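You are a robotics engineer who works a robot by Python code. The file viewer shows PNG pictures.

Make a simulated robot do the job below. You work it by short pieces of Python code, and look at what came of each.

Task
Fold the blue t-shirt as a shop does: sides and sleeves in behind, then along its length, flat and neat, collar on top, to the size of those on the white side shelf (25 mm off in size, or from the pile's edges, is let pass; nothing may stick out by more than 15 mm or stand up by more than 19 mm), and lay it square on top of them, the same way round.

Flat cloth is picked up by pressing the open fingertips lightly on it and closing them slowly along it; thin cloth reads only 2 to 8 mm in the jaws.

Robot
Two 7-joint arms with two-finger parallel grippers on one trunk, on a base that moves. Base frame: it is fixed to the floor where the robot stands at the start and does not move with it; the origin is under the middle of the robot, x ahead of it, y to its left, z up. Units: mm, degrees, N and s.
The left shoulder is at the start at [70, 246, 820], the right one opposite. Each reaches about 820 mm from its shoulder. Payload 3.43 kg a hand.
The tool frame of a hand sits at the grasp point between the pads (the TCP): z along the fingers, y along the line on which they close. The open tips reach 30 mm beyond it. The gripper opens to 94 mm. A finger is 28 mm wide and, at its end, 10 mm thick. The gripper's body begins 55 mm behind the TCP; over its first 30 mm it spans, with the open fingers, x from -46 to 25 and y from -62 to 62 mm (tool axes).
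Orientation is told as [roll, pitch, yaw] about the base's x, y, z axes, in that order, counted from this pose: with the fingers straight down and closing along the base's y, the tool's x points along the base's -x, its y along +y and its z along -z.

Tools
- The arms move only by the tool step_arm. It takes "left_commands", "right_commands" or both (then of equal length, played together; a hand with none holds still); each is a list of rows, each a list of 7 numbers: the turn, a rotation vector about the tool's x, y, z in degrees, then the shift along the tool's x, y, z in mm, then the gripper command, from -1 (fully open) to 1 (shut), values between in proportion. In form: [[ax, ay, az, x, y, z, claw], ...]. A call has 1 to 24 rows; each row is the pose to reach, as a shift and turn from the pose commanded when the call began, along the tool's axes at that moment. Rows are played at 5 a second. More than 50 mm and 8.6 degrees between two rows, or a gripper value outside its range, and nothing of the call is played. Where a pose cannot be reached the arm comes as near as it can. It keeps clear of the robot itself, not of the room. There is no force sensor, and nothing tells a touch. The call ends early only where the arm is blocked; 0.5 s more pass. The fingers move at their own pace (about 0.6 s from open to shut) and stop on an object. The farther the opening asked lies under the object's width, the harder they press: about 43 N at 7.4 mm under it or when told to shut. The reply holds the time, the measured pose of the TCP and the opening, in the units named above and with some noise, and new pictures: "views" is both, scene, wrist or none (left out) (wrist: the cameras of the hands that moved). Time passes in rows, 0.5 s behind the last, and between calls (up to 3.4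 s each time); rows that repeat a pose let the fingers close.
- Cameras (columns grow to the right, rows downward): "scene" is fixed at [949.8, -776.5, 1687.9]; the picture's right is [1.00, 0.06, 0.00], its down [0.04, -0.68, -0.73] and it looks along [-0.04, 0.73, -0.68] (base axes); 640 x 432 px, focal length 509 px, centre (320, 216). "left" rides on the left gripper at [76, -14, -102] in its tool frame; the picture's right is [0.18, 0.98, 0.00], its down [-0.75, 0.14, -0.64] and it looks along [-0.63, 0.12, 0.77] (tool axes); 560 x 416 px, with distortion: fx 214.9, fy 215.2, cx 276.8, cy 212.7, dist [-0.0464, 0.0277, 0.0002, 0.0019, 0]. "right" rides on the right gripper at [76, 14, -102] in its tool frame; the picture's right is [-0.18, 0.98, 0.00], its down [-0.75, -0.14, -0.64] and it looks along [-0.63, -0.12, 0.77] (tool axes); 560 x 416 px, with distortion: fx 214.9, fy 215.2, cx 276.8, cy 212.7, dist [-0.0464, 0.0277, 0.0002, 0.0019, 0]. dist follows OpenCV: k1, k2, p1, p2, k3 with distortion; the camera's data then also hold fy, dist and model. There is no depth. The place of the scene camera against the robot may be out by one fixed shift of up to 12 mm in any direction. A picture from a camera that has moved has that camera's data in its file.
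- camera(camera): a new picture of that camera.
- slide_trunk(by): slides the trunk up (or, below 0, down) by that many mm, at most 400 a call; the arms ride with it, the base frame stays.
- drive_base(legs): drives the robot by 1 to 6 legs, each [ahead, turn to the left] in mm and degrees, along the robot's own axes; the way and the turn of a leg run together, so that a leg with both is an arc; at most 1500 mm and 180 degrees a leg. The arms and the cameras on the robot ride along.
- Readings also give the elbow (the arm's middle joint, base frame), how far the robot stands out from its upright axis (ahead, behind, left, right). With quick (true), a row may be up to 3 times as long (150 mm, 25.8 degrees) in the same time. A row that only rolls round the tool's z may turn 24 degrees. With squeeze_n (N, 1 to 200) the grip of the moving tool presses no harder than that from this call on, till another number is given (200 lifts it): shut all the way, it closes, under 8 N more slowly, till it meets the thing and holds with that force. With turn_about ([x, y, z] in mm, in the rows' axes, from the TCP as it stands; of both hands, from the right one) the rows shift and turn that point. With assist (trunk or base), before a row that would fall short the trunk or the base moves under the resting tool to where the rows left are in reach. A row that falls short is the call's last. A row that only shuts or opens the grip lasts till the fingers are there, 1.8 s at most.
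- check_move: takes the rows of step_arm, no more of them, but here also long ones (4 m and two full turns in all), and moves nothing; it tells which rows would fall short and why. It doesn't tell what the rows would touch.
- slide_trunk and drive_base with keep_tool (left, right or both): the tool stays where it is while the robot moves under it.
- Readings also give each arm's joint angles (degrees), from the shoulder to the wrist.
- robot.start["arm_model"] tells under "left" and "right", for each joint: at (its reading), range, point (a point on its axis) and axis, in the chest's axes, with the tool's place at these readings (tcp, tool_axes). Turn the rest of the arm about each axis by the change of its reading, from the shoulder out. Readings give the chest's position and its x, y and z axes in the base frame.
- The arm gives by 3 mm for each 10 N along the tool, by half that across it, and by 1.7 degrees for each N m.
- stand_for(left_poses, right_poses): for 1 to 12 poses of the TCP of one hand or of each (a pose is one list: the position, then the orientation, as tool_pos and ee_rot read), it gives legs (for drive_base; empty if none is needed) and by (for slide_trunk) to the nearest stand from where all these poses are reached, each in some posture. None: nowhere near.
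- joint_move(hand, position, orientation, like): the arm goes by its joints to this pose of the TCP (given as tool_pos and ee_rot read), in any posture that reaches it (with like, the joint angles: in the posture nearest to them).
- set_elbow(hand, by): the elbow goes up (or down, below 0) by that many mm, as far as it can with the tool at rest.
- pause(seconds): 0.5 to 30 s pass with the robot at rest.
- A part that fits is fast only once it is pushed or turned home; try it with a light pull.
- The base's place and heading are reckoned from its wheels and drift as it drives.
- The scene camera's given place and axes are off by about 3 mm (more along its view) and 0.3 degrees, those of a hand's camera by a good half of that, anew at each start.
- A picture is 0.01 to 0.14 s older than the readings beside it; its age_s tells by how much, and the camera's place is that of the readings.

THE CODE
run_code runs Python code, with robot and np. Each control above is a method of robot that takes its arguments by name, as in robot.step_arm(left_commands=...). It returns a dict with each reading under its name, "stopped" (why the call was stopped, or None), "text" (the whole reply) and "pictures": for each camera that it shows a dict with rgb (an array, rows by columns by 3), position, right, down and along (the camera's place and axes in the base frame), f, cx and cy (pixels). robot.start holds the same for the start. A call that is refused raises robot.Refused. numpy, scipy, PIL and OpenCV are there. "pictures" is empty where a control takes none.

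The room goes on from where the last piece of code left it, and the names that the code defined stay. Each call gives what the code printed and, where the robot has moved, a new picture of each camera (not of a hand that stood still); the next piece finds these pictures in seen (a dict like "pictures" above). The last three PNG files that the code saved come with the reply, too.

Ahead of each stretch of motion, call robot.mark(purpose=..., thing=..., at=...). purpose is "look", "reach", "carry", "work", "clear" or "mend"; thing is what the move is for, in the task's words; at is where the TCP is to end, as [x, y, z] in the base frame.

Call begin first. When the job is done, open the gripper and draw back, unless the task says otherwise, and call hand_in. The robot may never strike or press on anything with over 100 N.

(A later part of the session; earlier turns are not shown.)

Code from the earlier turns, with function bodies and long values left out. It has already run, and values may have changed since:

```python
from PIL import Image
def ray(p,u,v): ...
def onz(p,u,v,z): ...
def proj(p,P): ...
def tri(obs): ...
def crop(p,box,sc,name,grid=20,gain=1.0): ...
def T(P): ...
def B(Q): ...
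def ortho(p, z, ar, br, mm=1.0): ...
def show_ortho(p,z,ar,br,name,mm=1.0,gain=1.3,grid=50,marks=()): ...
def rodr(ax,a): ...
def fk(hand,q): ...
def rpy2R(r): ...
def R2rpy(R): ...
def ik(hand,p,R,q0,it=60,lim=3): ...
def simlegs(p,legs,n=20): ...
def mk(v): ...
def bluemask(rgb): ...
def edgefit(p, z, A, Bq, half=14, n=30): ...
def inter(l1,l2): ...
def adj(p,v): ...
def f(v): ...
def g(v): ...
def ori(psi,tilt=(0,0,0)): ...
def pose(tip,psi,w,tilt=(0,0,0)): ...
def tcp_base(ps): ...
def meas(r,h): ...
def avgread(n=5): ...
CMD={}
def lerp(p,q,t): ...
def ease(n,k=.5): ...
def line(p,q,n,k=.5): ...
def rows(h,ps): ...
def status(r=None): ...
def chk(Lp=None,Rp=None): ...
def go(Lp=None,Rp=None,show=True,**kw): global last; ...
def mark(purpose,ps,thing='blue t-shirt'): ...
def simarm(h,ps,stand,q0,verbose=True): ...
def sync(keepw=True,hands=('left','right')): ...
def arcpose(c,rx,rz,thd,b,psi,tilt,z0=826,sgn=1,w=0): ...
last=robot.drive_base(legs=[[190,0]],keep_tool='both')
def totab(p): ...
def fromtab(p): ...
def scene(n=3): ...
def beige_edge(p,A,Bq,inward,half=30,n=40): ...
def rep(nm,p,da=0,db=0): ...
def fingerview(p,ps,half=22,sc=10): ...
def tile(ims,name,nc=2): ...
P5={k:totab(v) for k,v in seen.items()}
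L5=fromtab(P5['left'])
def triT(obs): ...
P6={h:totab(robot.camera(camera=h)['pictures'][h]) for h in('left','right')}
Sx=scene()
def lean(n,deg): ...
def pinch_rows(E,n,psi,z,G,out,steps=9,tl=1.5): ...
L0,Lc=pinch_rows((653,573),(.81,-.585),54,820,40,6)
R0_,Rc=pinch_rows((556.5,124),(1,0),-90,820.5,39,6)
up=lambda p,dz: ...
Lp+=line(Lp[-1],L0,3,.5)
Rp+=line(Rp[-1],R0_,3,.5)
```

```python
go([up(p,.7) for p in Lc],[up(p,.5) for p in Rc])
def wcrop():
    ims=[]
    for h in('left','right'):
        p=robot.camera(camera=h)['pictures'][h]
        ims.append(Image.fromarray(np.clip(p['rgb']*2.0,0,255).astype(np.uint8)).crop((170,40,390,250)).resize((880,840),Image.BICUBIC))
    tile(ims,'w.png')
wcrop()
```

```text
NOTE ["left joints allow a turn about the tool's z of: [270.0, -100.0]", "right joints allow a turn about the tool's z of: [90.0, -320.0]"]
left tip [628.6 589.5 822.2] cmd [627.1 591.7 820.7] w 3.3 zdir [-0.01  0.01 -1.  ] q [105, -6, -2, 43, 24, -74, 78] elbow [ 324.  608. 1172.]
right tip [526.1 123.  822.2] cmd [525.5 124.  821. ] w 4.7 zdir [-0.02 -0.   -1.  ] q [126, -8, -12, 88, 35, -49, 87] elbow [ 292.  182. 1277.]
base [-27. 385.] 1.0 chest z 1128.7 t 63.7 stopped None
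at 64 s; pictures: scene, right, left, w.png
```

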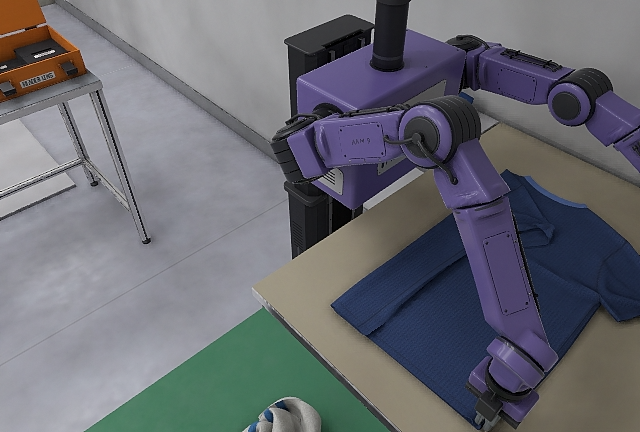

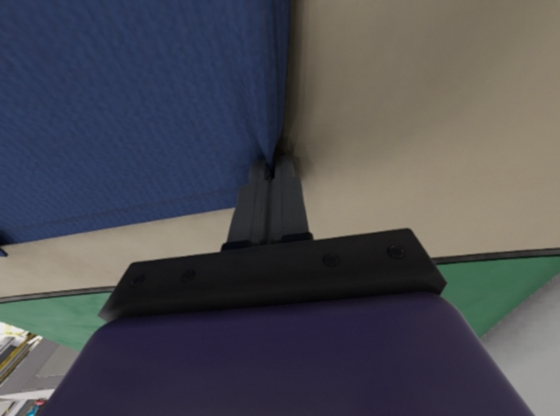

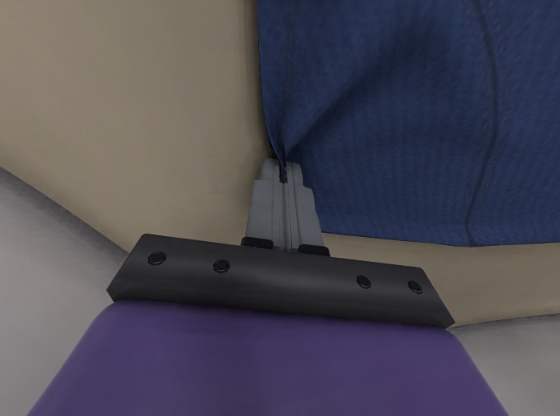

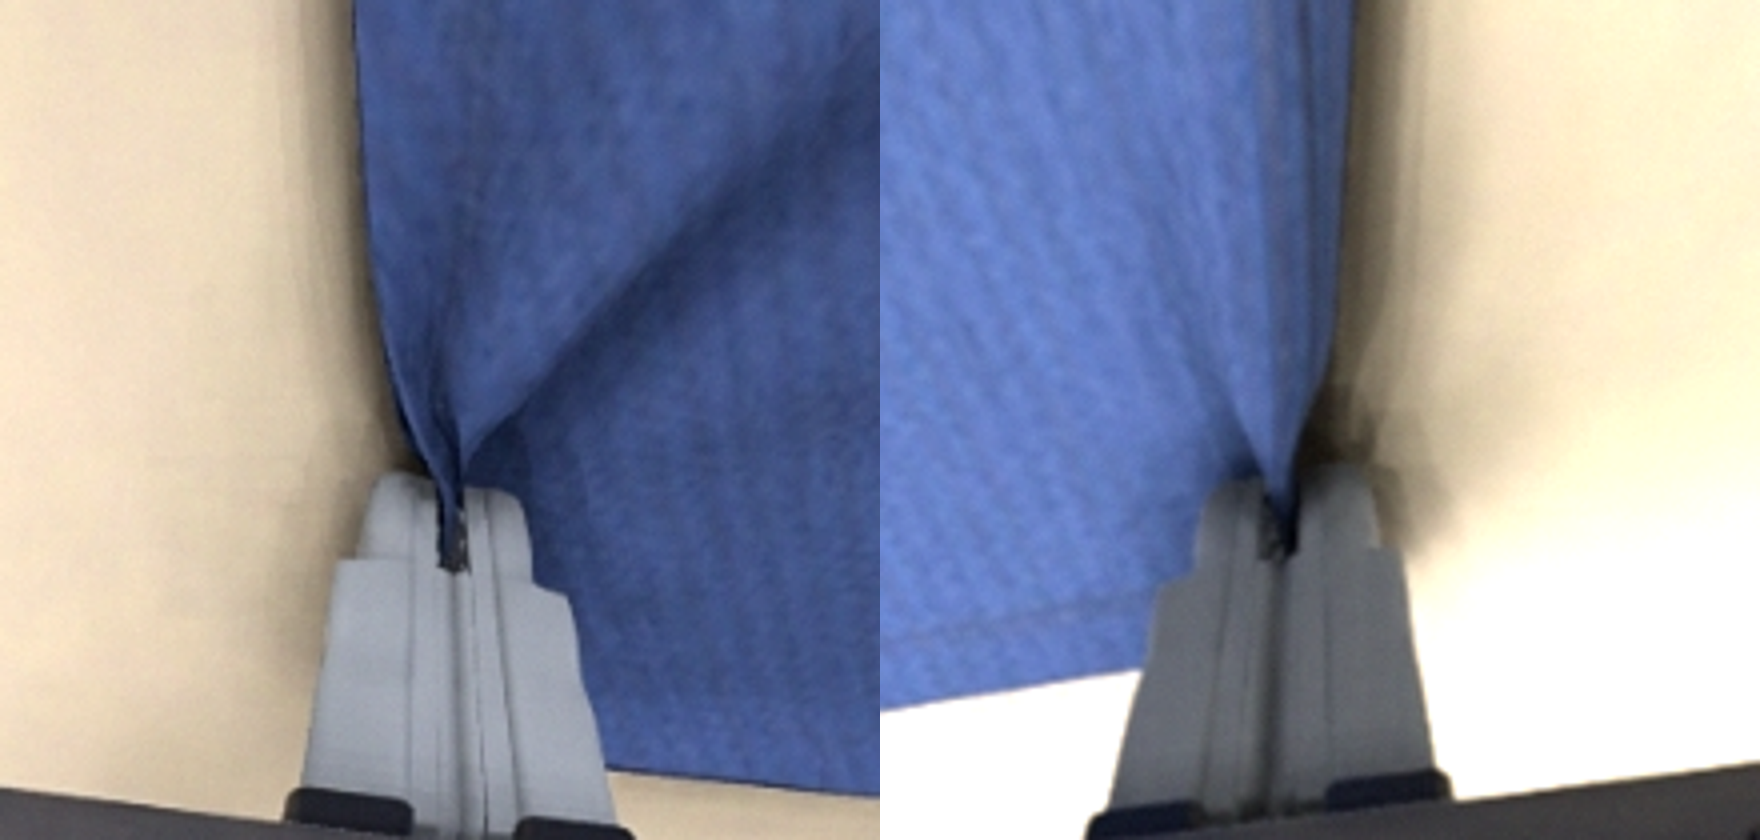

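```python
def farL(thd):
    t=np.radians(thd); x=thd/180; z0=823+(846-823)*x
    return pose([432+195*np.cos(t),592+10*min(1,2*x),z0+160*np.sin(t)],54+72*x,0,lean((0,-1),18*np.sin(t))+lean((-.81,-.585),38*x*x))
def farR(thd):
    t=np.radians(thd); x=thd/180; z0=823+(842-823)*x
    return pose([432+93*np.cos(t),124-4*x,z0+72*np.sin(t)],-90,0,lean((-1,0),38*x*x))
qL,qR=last['left_joint angles'],last['right_joint angles']
oL=simarm('left',[farL(t) for t in range(10,81,10)],(-27,385,1,1129),qL,False); oR=simarm('right',[farR(t) for t in range(10,81,10)],(-27,385,1,1129),qR,False)
print(oL[-1][0].round(),oL[-1][1],oR[-1][0].round(),oR[-1][1])
oL=simarm('left',[farL(t) for t in range(80,181,20)],(-167,383,1,1129),oL[-1][0]); oR=simarm('right',[farR(t) for t in range(80,181,20)],(-167,383,1,1129),oR[-1][0])
qL1,qR1=oL[-1][0],oR[-1][0]
def segd(p,q,r,s_):
    t=np.linspace(0,1,9)[:,None]; A=p+(q-p)*t; Bq=r+(s_-r)*t
    return np.linalg.norm(A[:,None]-Bq[None],axis=2).min()
def caps(pt,ps):
    tip,Rr,_=ps; cam=tip+Rr@np.array([76,0,-132.])
    return [(pt[1],pt[3],58),(pt[3],pt[5],48),(pt[5],tip-85*Rr[:,2],60),(cam,cam,28)]
def clear(ptL,pL,ptR,pR):
    cl,cr=caps(ptL,pL),caps(ptR,pR)
    d=min(segd(a[0],a[1],b[0],b[1])-a[2]-b[2] for a in cl for b in cr)
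    w=min(955-max(c[0][1],c[1][1])-c[2] for c in cl+cr)
    return d,w
def half(thd,a,rz=235):
    t=np.radians(thd); x=thd/180
    return pose([a,424-293*np.cos(t),823+35*x+rz*np.sin(t)],0,0,lean((0,1),40*min(1,x*1.3)))
import itertools,time
def evalseg(stand,ths,aL,aR,q0L,q0R,rz=235):
    PL=[half(t,aL,rz) for t in ths];PR=[half(t,aR,rz) for t in ths]
    oL=simarm('left',PL,stand,q0L,False); oR=simarm('right',PR,stand,q0R,False)
    ok=[]
    for a,b,pl,pr in zip(oL,oR,PL,PR):
        d,w=clear(a[2],pl,b[2],pr); ok.append((max(a[1],b[1]),d,w))
    return np.array(ok),oL,oR
t0=time.time(); ths=list(range(0,181,15))
for aL,aR in((187,411),(411,187)):
  print('left at',aL)
  for z in(1129,1230):
    for ca,cb,hd in[(-160,385,0),(-160,360,-20),(-160,385,-40),(-80,385,-20),(-80,385,-40),(-160,385,20),(-160,385,40),(-80,385,20),(-80,385,40),(-80,450,20),(-80,450,40),(-80,450,0)]:
        ok,_,_=evalseg((ca,cb,hd,z),ths,aL,aR,qL1,qR1)
        print(z,ca,cb,hd,''.join('.' if e>2 else ('x' if d<10 else ('w' if w<20 else 'O')) for e,d,w in ok))
print(time.time()-t0)
```

```text
[160. -20.   7. 106.   7. -59. 121.] 0.01925327789141737 [153.  -9.  -9. 118.  34. -35.  76.] 0.0013853050363852029
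l [466. 601. 991.] [132. -16.  -1.  65.  10. -77. 123.] 0.1 elb [ 125.  554. 1295.]
l [398. 602. 993.] [149. -20.   3.  90.   3. -62. 132.] 0.0 elb [  66.  533. 1346.]
l [335. 602. 977.] [160. -20.  10. 110.  -8. -49. 146.] 0.0 elb [  19.  529. 1374.]
l [283. 602. 944.] [166. -20.  17. 126. -24. -35. 169.] 0.0 elb [  -7.  525. 1384.]
l [249. 602. 898.] [166. -20.  15. 135. -25. -18. 169.] 32.6 elb [  -8.  526. 1384.]
l [237. 602. 846.] [158. -20.   9. 138. -26.  -1. 169.] 64.4 elb [  29.  529. 1369.]
r [448. 122. 902.] [132.  -9. -13.  81.  36. -54.  89.] 0.0 elb [ 140.  179. 1298.]
r [416. 122. 904.] [139.  -9. -11.  96.  36. -41.  81.] 0.1 elb [ 115.  182. 1328.]
r [386. 121. 898.] [145.  -8.  -8. 108.  35. -27.  72.] 0.1 elb [  94.  175. 1349.]
r [361. 121. 884.] [149.  -1.  -5. 119.  33.  -9.  61.] 0.0 elb [  83.  146. 1361.]
r [345. 120. 865.] [148.  11.  -0. 127.  25.  12.  50.] 0.0 elb [  85.   88. 1354.]
r [339. 120. 842.] [142.  22.   3. 130.   9.  33.  45.] 0.0 elb [  98.   32. 1322.]
left at 187
1129 -160 385 0 ..xxxx.......
1129 -160 360 -20 xxxx.........
1129 -160 385 -40 .............
1129 -80 385 -20 OOxxO........
1129 -80 385 -40 xxx..........
1129 -160 385 20 ....xxOO.....
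1129 -160 385 40 .....xxOO....
1129 -80 385 20 ...x.xOw.....
1129 -80 385 40 .......OOw...
1129 -80 450 20 ......Oww....
1129 -80 450 40 .......wwwwww
1129 -80 450 0 ...OxxO......
1230 -160 385 0 ..OOOO.......
1230 -160 360 -20 xxxx.........
1230 -160 385 -40 .............
1230 -80 385 -20 OOOOO........
1230 -80 385 -40 .x...........
1230 -160 385 20 ....OOOO.....
1230 -160 385 40 .....OOOO....
1230 -80 385 20 ....OOOw.....
1230 -80 385 40 .....OOOww...
1230 -80 450 20 ....OOOww....
1230 -80 450 40 .....xOwwwww.
1230 -80 450 0 ...OOOO......
left at 411
1129 -160 385 0 ....OOO......
1129 -160 360 -20 OOOOOO.......
1129 -160 385 -40 OOOOO........
1129 -80 385 -20 OOOOOO.......
1129 -80 385 -40 OOOOOO.......
1129 -160 385 20 ......xxx....
1129 -160 385 40 .............
1129 -80 385 20 .....OOOx....
1129 -80 385 40 .......xxxx..
1129 -80 450 20 ......OOO....
1129 -80 450 40 .............
1129 -80 450 0 ....OOOO.....
1230 -160 385 0 ...OOOO......
1230 -160 360 -20 .OOOOO.......
1230 -160 385 -40 OOOOO........
1230 -80 385 -20 OOOOOO.......
1230 -80 385 -40 OOOOO........
1230 -160 385 20 ......xxx....
1230 -160 385 40 .............
1230 -80 385 20 .....OOOx....
1230 -80 385 40 .............
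1230 -80 450 20 ......OOO....
1230 -80 450 40 ..........x..
1230 -80 450 0 .....OOw.....
49.2630352973938
at 64 s; pictures: none, as the robot has not moved
```

```python
def farL(thd,ln=20,pe=120,nb=0.):
    t=np.radians(thd); x=thd/180; z0=823+(846-823)*x
    return pose([432+195*np.cos(t),592+10*min(1,2*x),z0+160*np.sin(t)],54+(pe-54)*x,0,lean((0,-1),10*np.sin(t))+lean((-1,nb),ln*x*x))
def farR(thd,ln=25):
    t=np.radians(thd); x=thd/180; z0=823+(842-823)*x
    return pose([432+93*np.cos(t),124-4*x,z0+72*np.sin(t)],-90,0,lean((-1,0),ln*x*x))
for st in[(-167,383,1,1129),(-200,383,1,1129),(-120,383,1,1230),(-167,383,1,1230)]:
  for ln,pe,nb in[(10,120,0),(20,120,0),(30,120,0),(30,120,.2),(20,120,-.3),(20,105,-.3)]:
    oL=simarm('left',[farL(t,ln,pe,nb) for t in range(10,81,10)],(-27,385,1,1129),qL,False)
    oL=simarm('left',[farL(t,ln,pe,nb) for t in range(80,181,10)],st,oL[-1][0],False)
    print(st,ln,pe,nb,round(max(o[1] for o in oL),1),oL[-1][0].round().tolist(),oL[-1][2][3].round())
```

```text
(-167, 383, 1, 1129) 10 120 0 0.1 [152.0, -9.0, 4.0, 132.0, 33.0, -12.0, 101.0] [  59.  584. 1367.]
(-167, 383, 1, 1129) 20 120 0 0.1 [152.0, -1.0, 7.0, 139.0, 26.0, 9.0, 94.0] [  59.  623. 1372.]
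(-167, 383, 1, 1129) 30 120 0 16.5 [151.0, -20.0, 5.0, 141.0, -27.0, 24.0, 152.0] [  57.  532. 1352.]
(-167, 383, 1, 1129) 30 120 0.2 16.1 [149.0, -6.0, 1.0, 141.0, -30.0, 24.0, 143.0] [  71.  602. 1362.]
(-167, 383, 1, 1129) 20 120 -0.3 0.2 [154.0, -14.0, 9.0, 138.0, 21.0, 5.0, 111.0] [  49.  558. 1367.]
(-167, 383, 1, 1129) 20 105 -0.3 0.1 [154.0, -14.0, 9.0, 138.0, 20.0, 5.0, 97.0] [  49.  558. 1367.]
(-200, 383, 1, 1129) 10 120 0 0.2 [149.0, -11.0, 2.0, 125.0, 34.0, -17.0, 103.0] [  39.  576. 1357.]
(-200, 383, 1, 1129) 20 120 0 0.2 [150.0, -4.0, 6.0, 133.0, 28.0, 4.0, 95.0] [  36.  613. 1364.]
(-200, 383, 1, 1129) 30 120 0 0.2 [148.0, 4.0, 8.0, 139.0, 16.0, 26.0, 92.0] [  44.  650. 1358.]
(-200, 383, 1, 1129) 30 120 0.2 0.1 [147.0, 19.0, 7.0, 139.0, 18.0, 26.0, 77.0] [  38.  727. 1343.]
(-200, 383, 1, 1129) 20 120 -0.3 0.2 [151.0, -15.0, 6.0, 132.0, 22.0, 0.0, 112.0] [  28.  555. 1358.]
(-200, 383, 1, 1129) 20 105 -0.3 0.2 [151.0, -15.0, 6.0, 132.0, 20.0, 0.0, 98.0] [  28.  555. 1358.]
(-120, 383, 1, 1230) 10 120 0 0.1 [131.0, -1.0, 6.0, 133.0, 18.0, 15.0, 97.0] [ 184.  629. 1397.]
(-120, 383, 1, 1230) 20 120 0 0.1 [128.0, 3.0, 7.0, 138.0, 5.0, 36.0, 97.0] [ 192.  645. 1384.]
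(-120, 383, 1, 1230) 30 120 0 10.9 [124.0, -17.0, 4.0, 141.0, -11.0, 55.0, 120.0] [ 192.  548. 1361.]
(-120, 383, 1, 1230) 30 120 0.2 12.2 [123.0, 2.0, 3.0, 141.0, -19.0, 55.0, 107.0] [ 204.  646. 1363.]
(-120, 383, 1, 1230) 20 120 -0.3 0.9 [130.0, -17.0, 8.0, 137.0, 6.0, 30.0, 117.0] [ 176.  546. 1387.]
(-120, 383, 1, 1230) 20 105 -0.3 0.9 [130.0, -17.0, 7.0, 137.0, 6.0, 30.0, 102.0] [ 175.  544. 1386.]
(-167, 383, 1, 1230) 10 120 0 0.1 [130.0, -3.0, 5.0, 125.0, 23.0, 6.0, 98.0] [ 139.  615. 1393.]
(-167, 383, 1, 1230) 20 120 0 0.1 [128.0, 2.0, 7.0, 130.0, 11.0, 27.0, 96.0] [ 144.  643. 1386.]
(-167, 383, 1, 1230) 30 120 0 0.1 [124.0, 2.0, 7.0, 134.0, -2.0, 47.0, 97.0] [ 154.  644. 1369.]
(-167, 383, 1, 1230) 30 120 0.2 0.1 [123.0, 21.0, 8.0, 134.0, -6.0, 45.0, 83.0] [ 140.  736. 1353.]
(-167, 383, 1, 1230) 20 120 -0.3 0.1 [130.0, -17.0, 5.0, 129.0, 7.0, 21.0, 118.0] [ 131.  548. 1385.]
(-167, 383, 1, 1230) 20 105 -0.3 0.1 [130.0, -17.0, 5.0, 129.0, 6.0, 21.0, 105.0] [ 130.  546. 1385.]
at 64 s; pictures: none, as the robot has not moved
```

```python
fL=lambda t: farL(t,22,120,-.1); fR=lambda t: farR(t,22)
mark('work',fL(180))
e=ease(12,.7)
Lp=[fL(80*x) for x in e]; Rp=[fR(80*x) for x in e]
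chk(Lp,Rp); go(Lp,Rp)
last=robot.drive_base(legs=[[-165,0]],keep_tool='both'); print(last['text'].split('\n')[-1:]); status()
for h in('left','right'): robot.camera(camera=h)
Sx=scene(); crop(Sx,(280,100,640,432),4,'a.png',gain=2.0)
```

```text
every row is in reach
NOTE ["left joints allow a turn about the tool's z of: [360.0, -30.0]", "right joints allow a turn about the tool's z of: [30.0, -330.0]"]
left tip [465.5 599.5 989.6] cmd [465.9 600.9 990.8] w 2.8 zdir [ 0.08  0.18 -0.98] q [159, -10, 6, 106, 11, -58, 110] elbow [ 166.  578. 1383.]
right tip [447.1 122.6 904.1] cmd [448.1 122.2 902.4] w 4.7 zdir [ 0.08 -0.   -1.  ] q [151, -11, -10, 116, 36, -41, 78] elbow [ 212.  191. 1366.]
base [-27. 385.] 1.0 chest z 1128.9 t 67.1 stopped None
['chest axes: [[0.7299, -0.6835, -0.0002], [0.6835, 0.7299, 0.0], [0.0002, -0.0002, 1.0]]']
left tip [465.5 598.  990.6] cmd [465.9 600.9 990.8] w 2.8 zdir [ 0.07  0.17 -0.98] q [126, -8, 0, 52, 18, -83, 115] elbow [ 123.  590. 1275.]
right tip [447.  122.2 902.9] cmd [448.1 122.2 902.4] w 4.7 zdir [ 0.08  0.   -1.  ] q [125, -7, -14, 68, 37, -64, 96] elbow [ 134.  171. 1271.]
base [-196.  378.] 0.9 chest z 1130.0 t 71.3 stopped None
at 71 s; pictures: scene, right, left, a.png
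```

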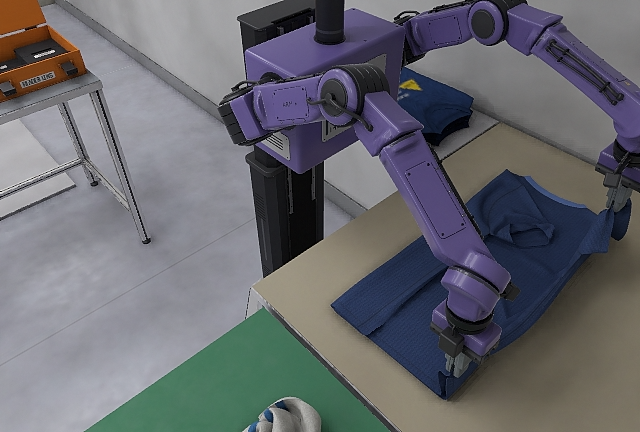

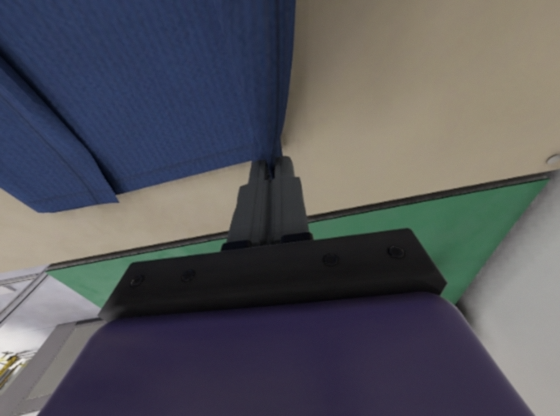

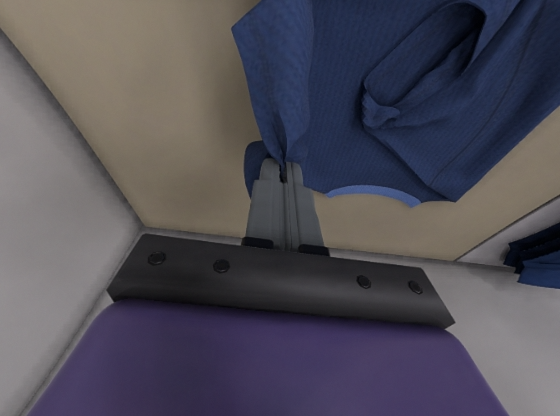

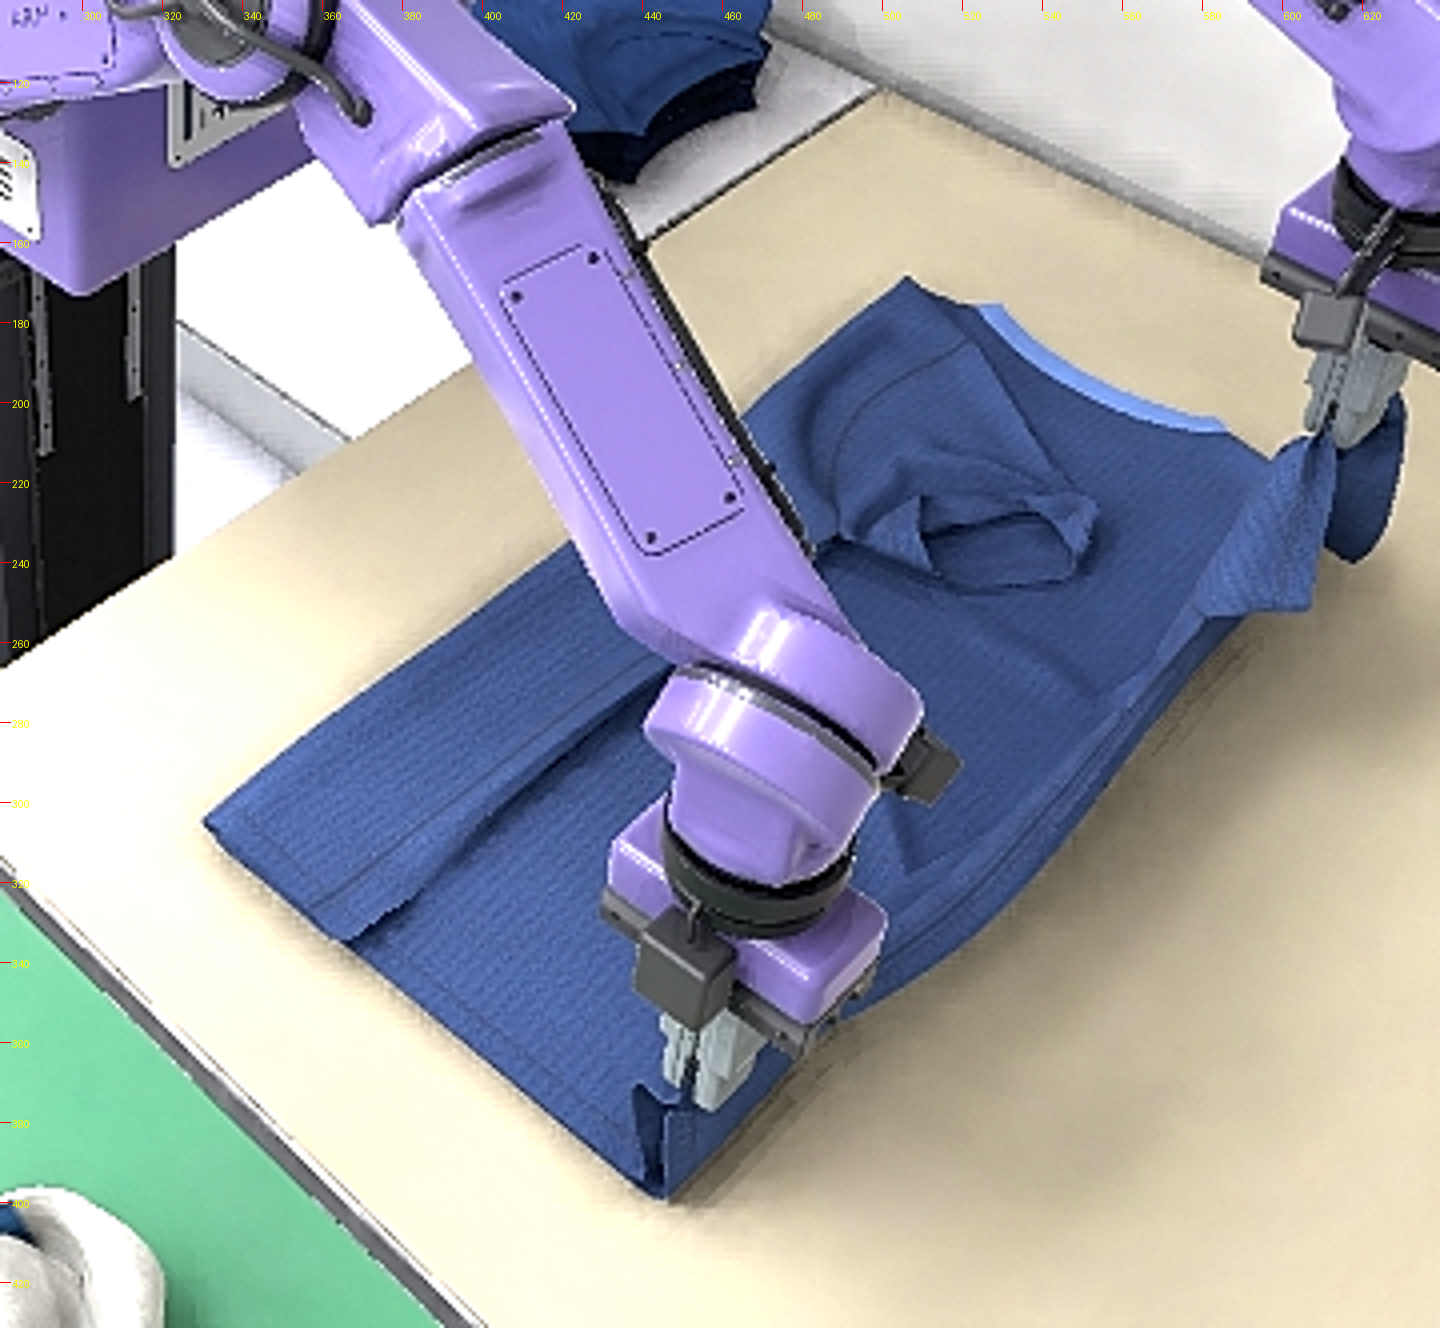

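```python
sync()
e=ease(10,.7)
Lp=[fL(80+78*x) for x in e]; Rp=[fR(80+78*x) for x in e]
chk(Lp,Rp); go(Lp,Rp)
PW={h:robot.camera(camera=h)['pictures'][h] for h in('left','right')}
rep('L',PW['left']); rep('R',PW['right'])
Sx=scene(); crop(Sx,(280,100,640,432),4,'a.png',gain=2.0)
show_ortho(Sx,830,(0,600),(0,900),'b.png',gain=1.8)
```

```text
every row is in reach
NOTE ["left joints allow a turn about the tool's z of: [360.0, -40.0]", "right joints allow a turn about the tool's z of: [80.0, -330.0]"]
left tip [251.5 603.4 901.9] cmd [251.2 602.  903.1] w 2.8 zdir [ 0.29  0.1  -0.95] q [161, -13, 6, 130, 11, -15, 119] elbow [  -6.  565. 1387.]
right tip [346.9 118.5 866.6] cmd [345.8 120.5 866.6] w 4.7 zdir [ 0.29 -0.   -0.96] q [142, -5, -7, 111, 34, -20, 68] elbow [  78.  164. 1343.]
base [-196.  378.] 0.9 chest z 1130.0 t 74.0 stopped None
L front a=16.3 at b=570 slope 1.28 n4
R | side b=5.6 at a=470 slope -1.28 n29
at 74 s; pictures: scene, right, left, a.png, b.png
```

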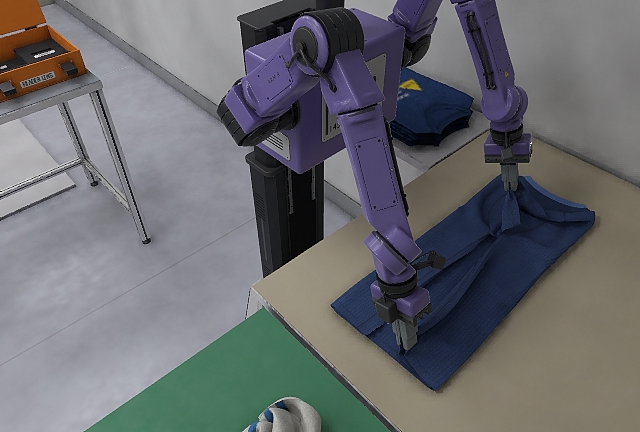

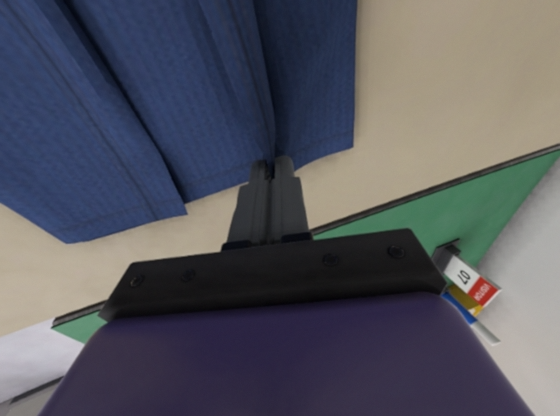

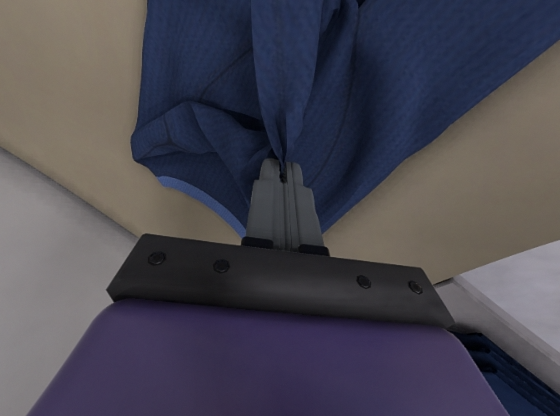

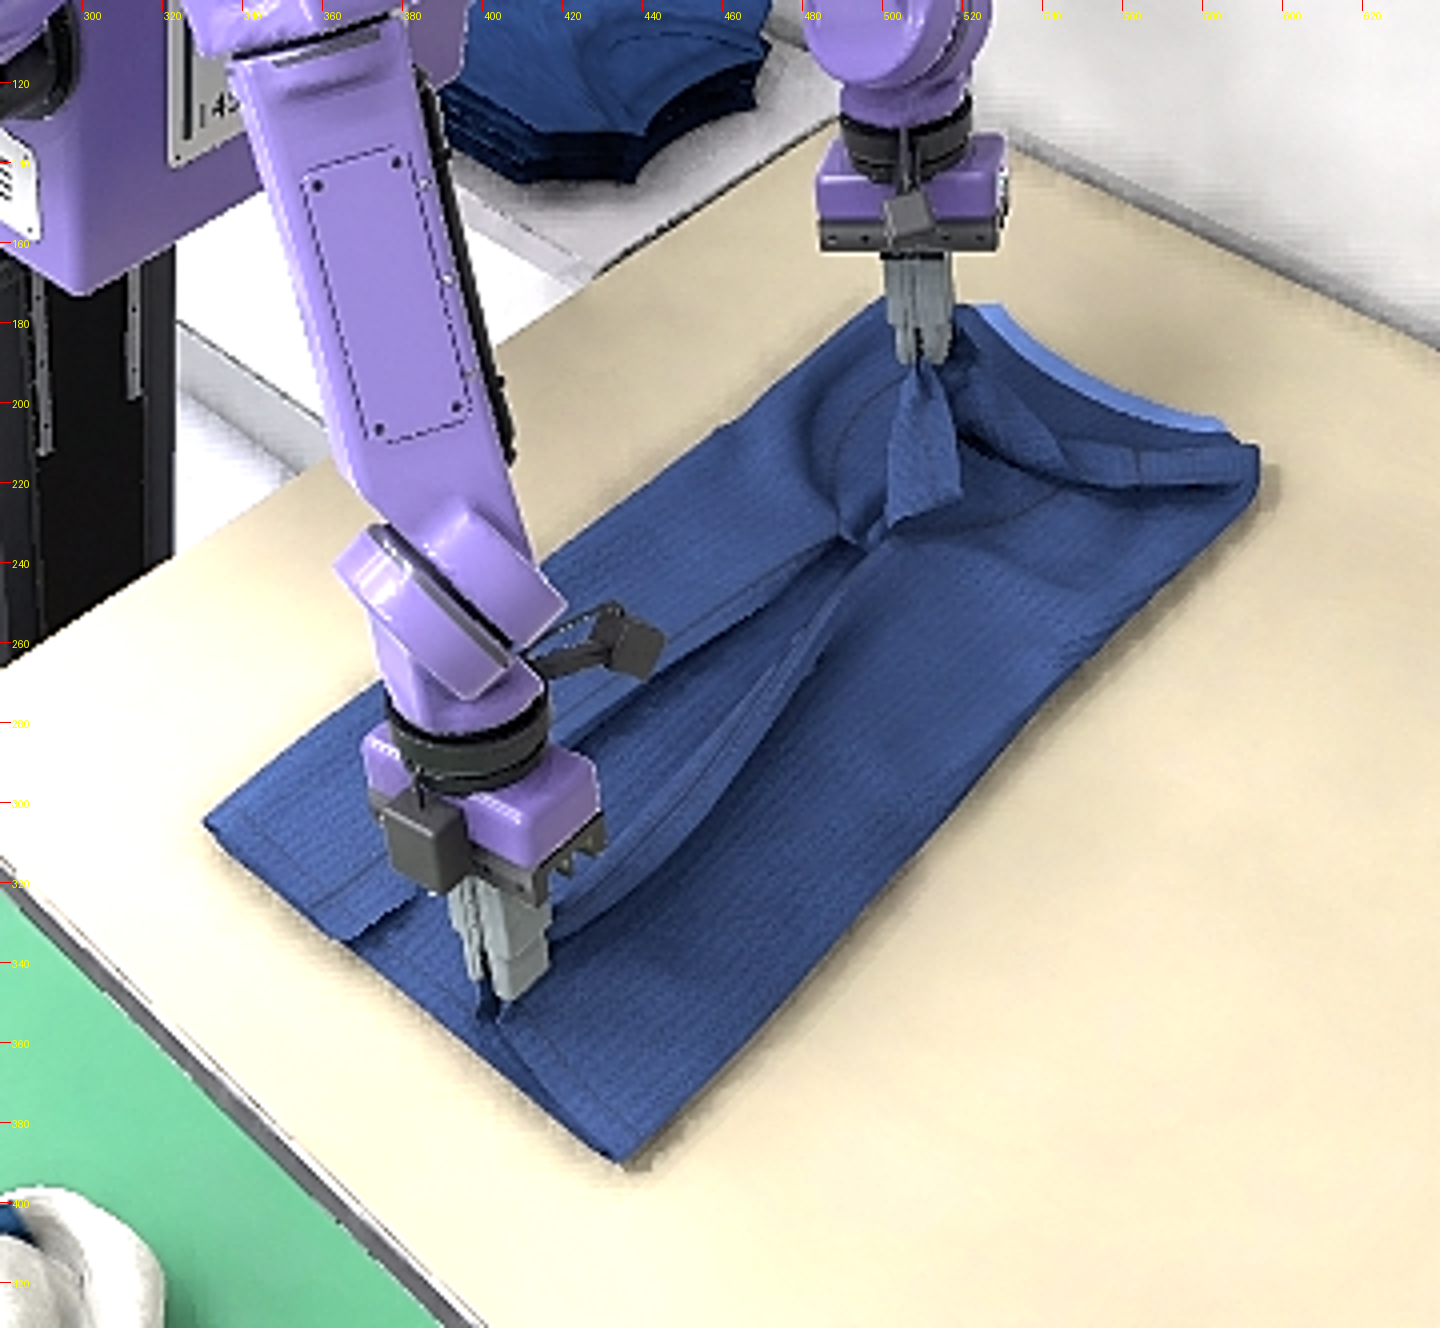

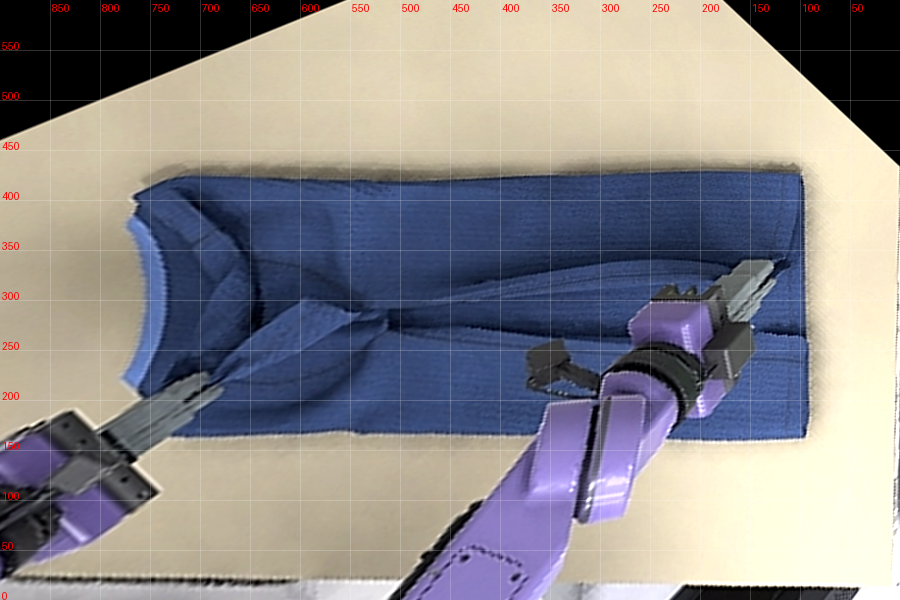

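```python
crop(PW['left'],(110,0,400,250),4,'a.png',gain=2.4)
crop(Sx,(470,160,610,290),9,'b.png',gain=2.4,grid=10)
show_ortho(PW['left'],830,(100,500),(450,850),'c.png',gain=2.2,mm=.5)
print(inter(edgefit(PW['right'],828,(427,110),(427,220)),edgefit(PW['right'],828,(200,95),(260,92))))
show_ortho(PW['right'],828,(100,500),(50,300),'c.png',gain=2.0,mm=.5,grid=25)
```

```text
[432.08962545  80.04796988]
at 74 s; pictures: a.png, b.png, c.png
```

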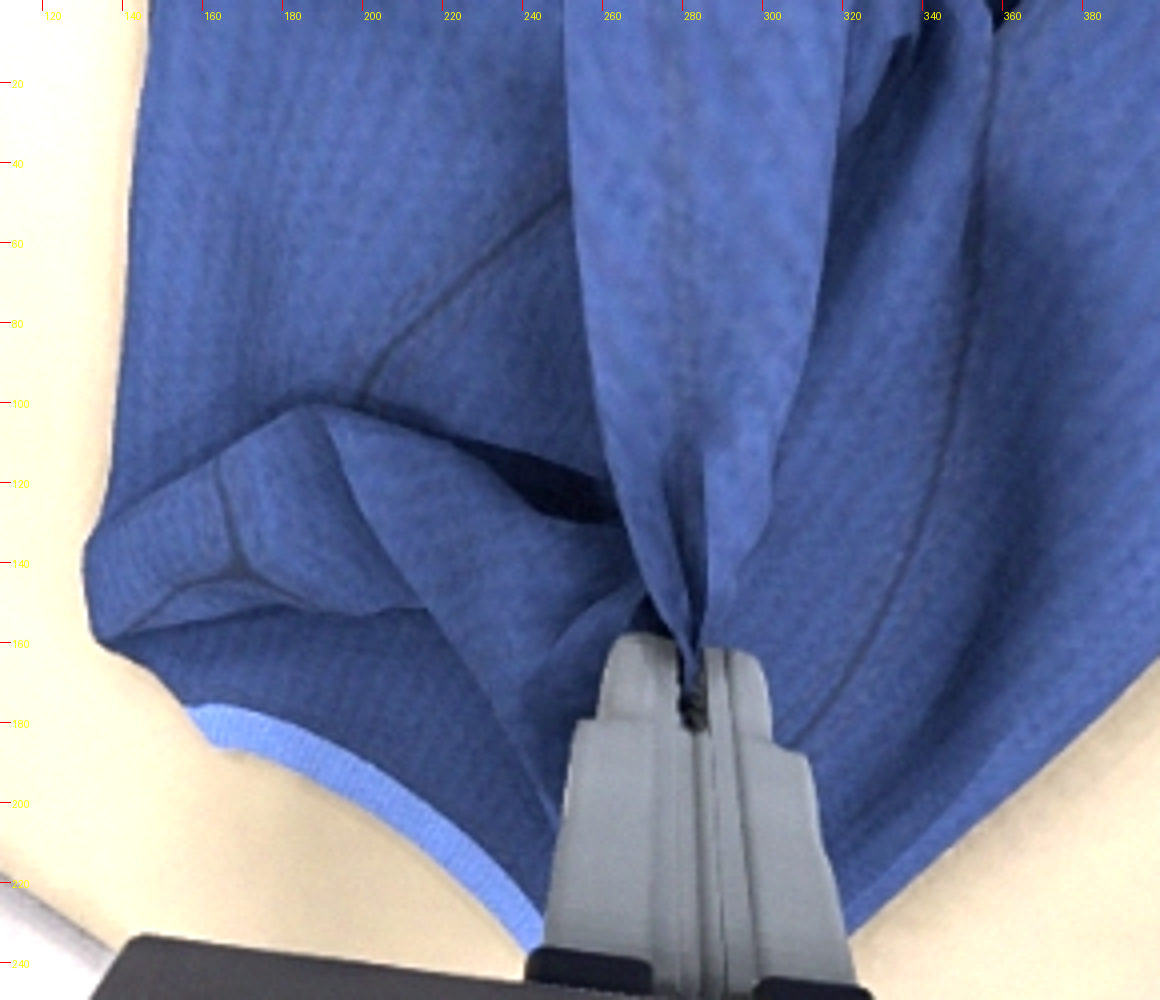

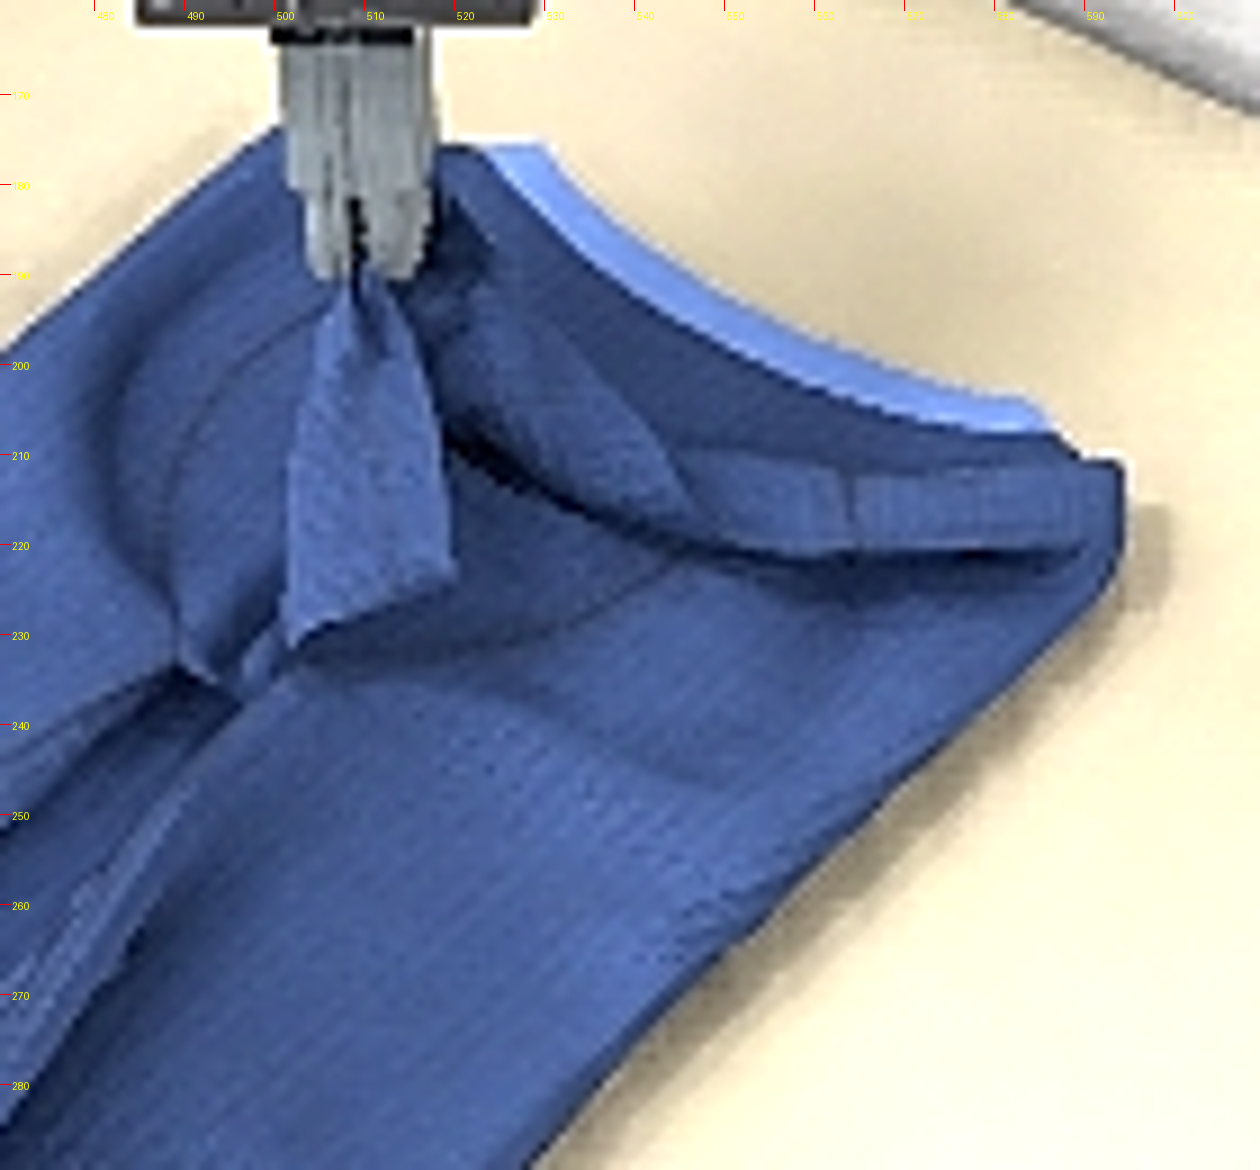

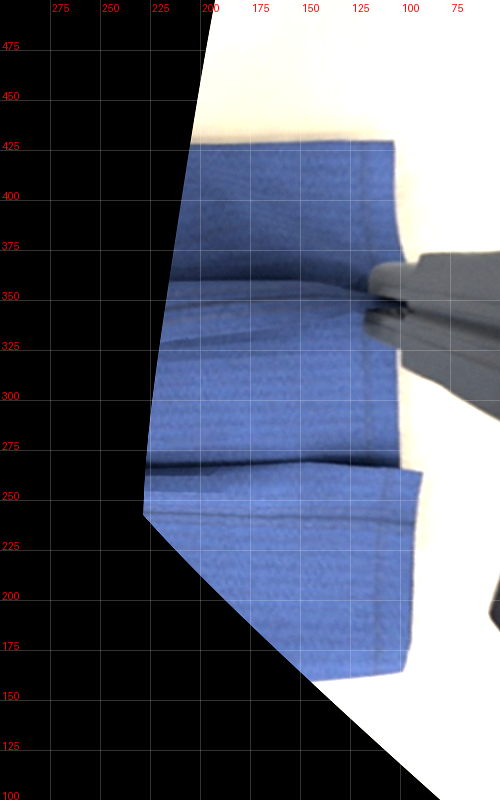

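```python
TL=pose([442,584,1024],80,0,lean((0,-1),8)); TR=pose([442,121,914],-90,0)
mark('mend',TL)
Lp=line(CMD['left'],TL,10,.8); Rp=line(CMD['right'],TR,10,.8)
chk(Lp,Rp); go(Lp,Rp)
Sx=scene(); crop(Sx,(380,130,640,420),4,'a.png',gain=2.2)
```

```text
every row is in reach
NOTE ["left joints allow a turn about the tool's z of: [350.0, -60.0]", "right joints allow a turn about the tool's z of: [80.0, -310.0]"]
left tip [ 442.4  584.5 1025.6] cmd [ 442.  584. 1024.] w 2.8 zdir [ 0.01  0.14 -0.99] q [130, -6, 7, 53, 18, -92, 118] elbow [ 110.  597. 1292.]
right tip [442.7 119.2 913.9] cmd [442. 121. 914.] w 4.7 zdir [-0.   -0.01 -1.  ] q [123, -6, -14, 63, 38, -74, 101] elbow [ 138.  170. 1262.]
base [-196.  378.] 0.9 chest z 1130.2 t 76.6 stopped None
at 77 s; pictures: scene, right, left, a.png
```

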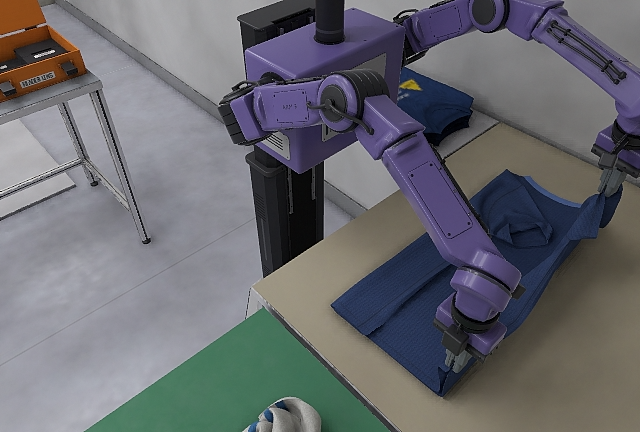

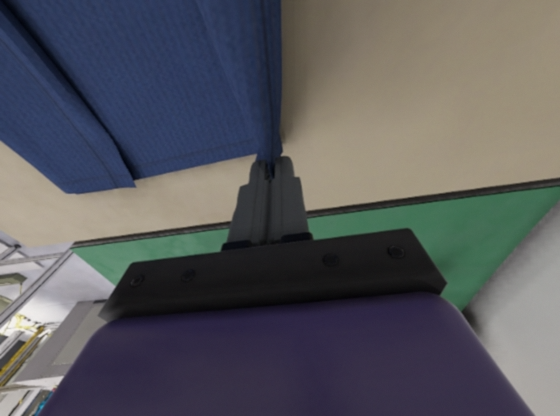

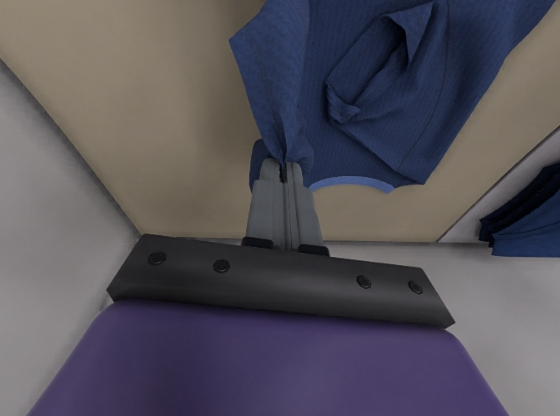

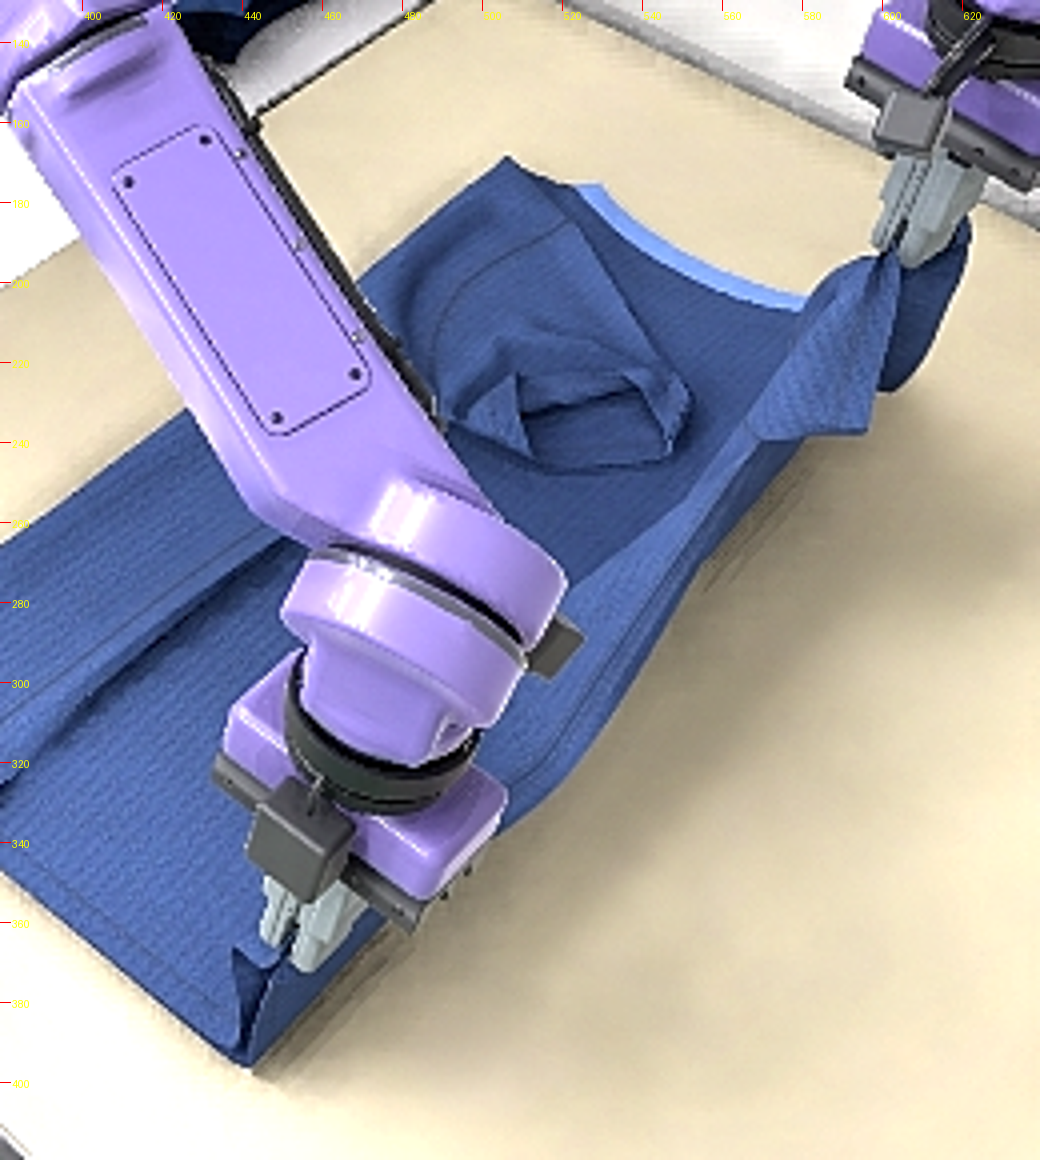

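```python
TL=pose([432,586,1026],92,0,lean((0,-1),45))
Lp=line(CMD['left'],TL,7,.6)
chk(Lp); 
o=simarm('left',Lp[1::2]+[TL],(-196,378,.9,1130),last['left_joint angles'])
```

```text
every row is in reach
l [ 440.  584. 1024.] [129. -11.   3.  53.  15. -94. 123.] 0.0 elb [ 109.  573. 1287.]
l [ 436.  585. 1025.] [127. -18.  -1.  51.  12. -97. 133.] 0.1 elb [ 108.  538. 1274.]
l [ 433.  586. 1026.] [ 123.  -20.    3.   48.    2. -106.  146.] 0.0 elb [ 115.  529. 1255.]
l [ 432.  586. 1026.] [ 122.  -20.    4.   46.   -1. -109.  150.] 0.0 elb [ 118.  528. 1248.]
at 77 s; pictures: scene
```

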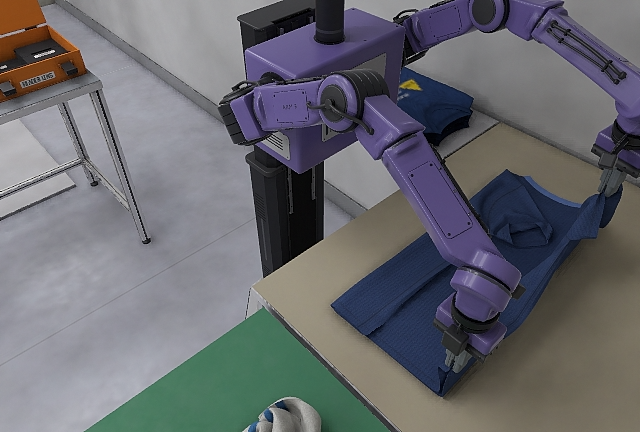

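```python
go(Lp)
Sx=scene(); crop(Sx,(460,100,640,320),6,'a.png',gain=2.2)
```

```text
NOTE ["left joints allow a turn about the tool's z of: [360.0, -10.0]"]
left tip [ 433.6  587.2 1025.7] cmd [ 432.  586. 1026.] w 2.8 zdir [ 0.    0.71 -0.71] q [122, -20, 7, 47, -3, -109, 152] elbow [ 120.  534. 1252.]
right tip [442.2 119.4 913.8] cmd [442. 121. 914.] w 4.7 zdir [-0.01 -0.01 -1.  ] q [123, -6, -14, 63, 38, -74, 101] elbow [ 138.  170. 1262.]
base [-196.  378.] 0.9 chest z 1129.8 t 79.2 stopped None
at 80 s; pictures: scene, left, a.png
```

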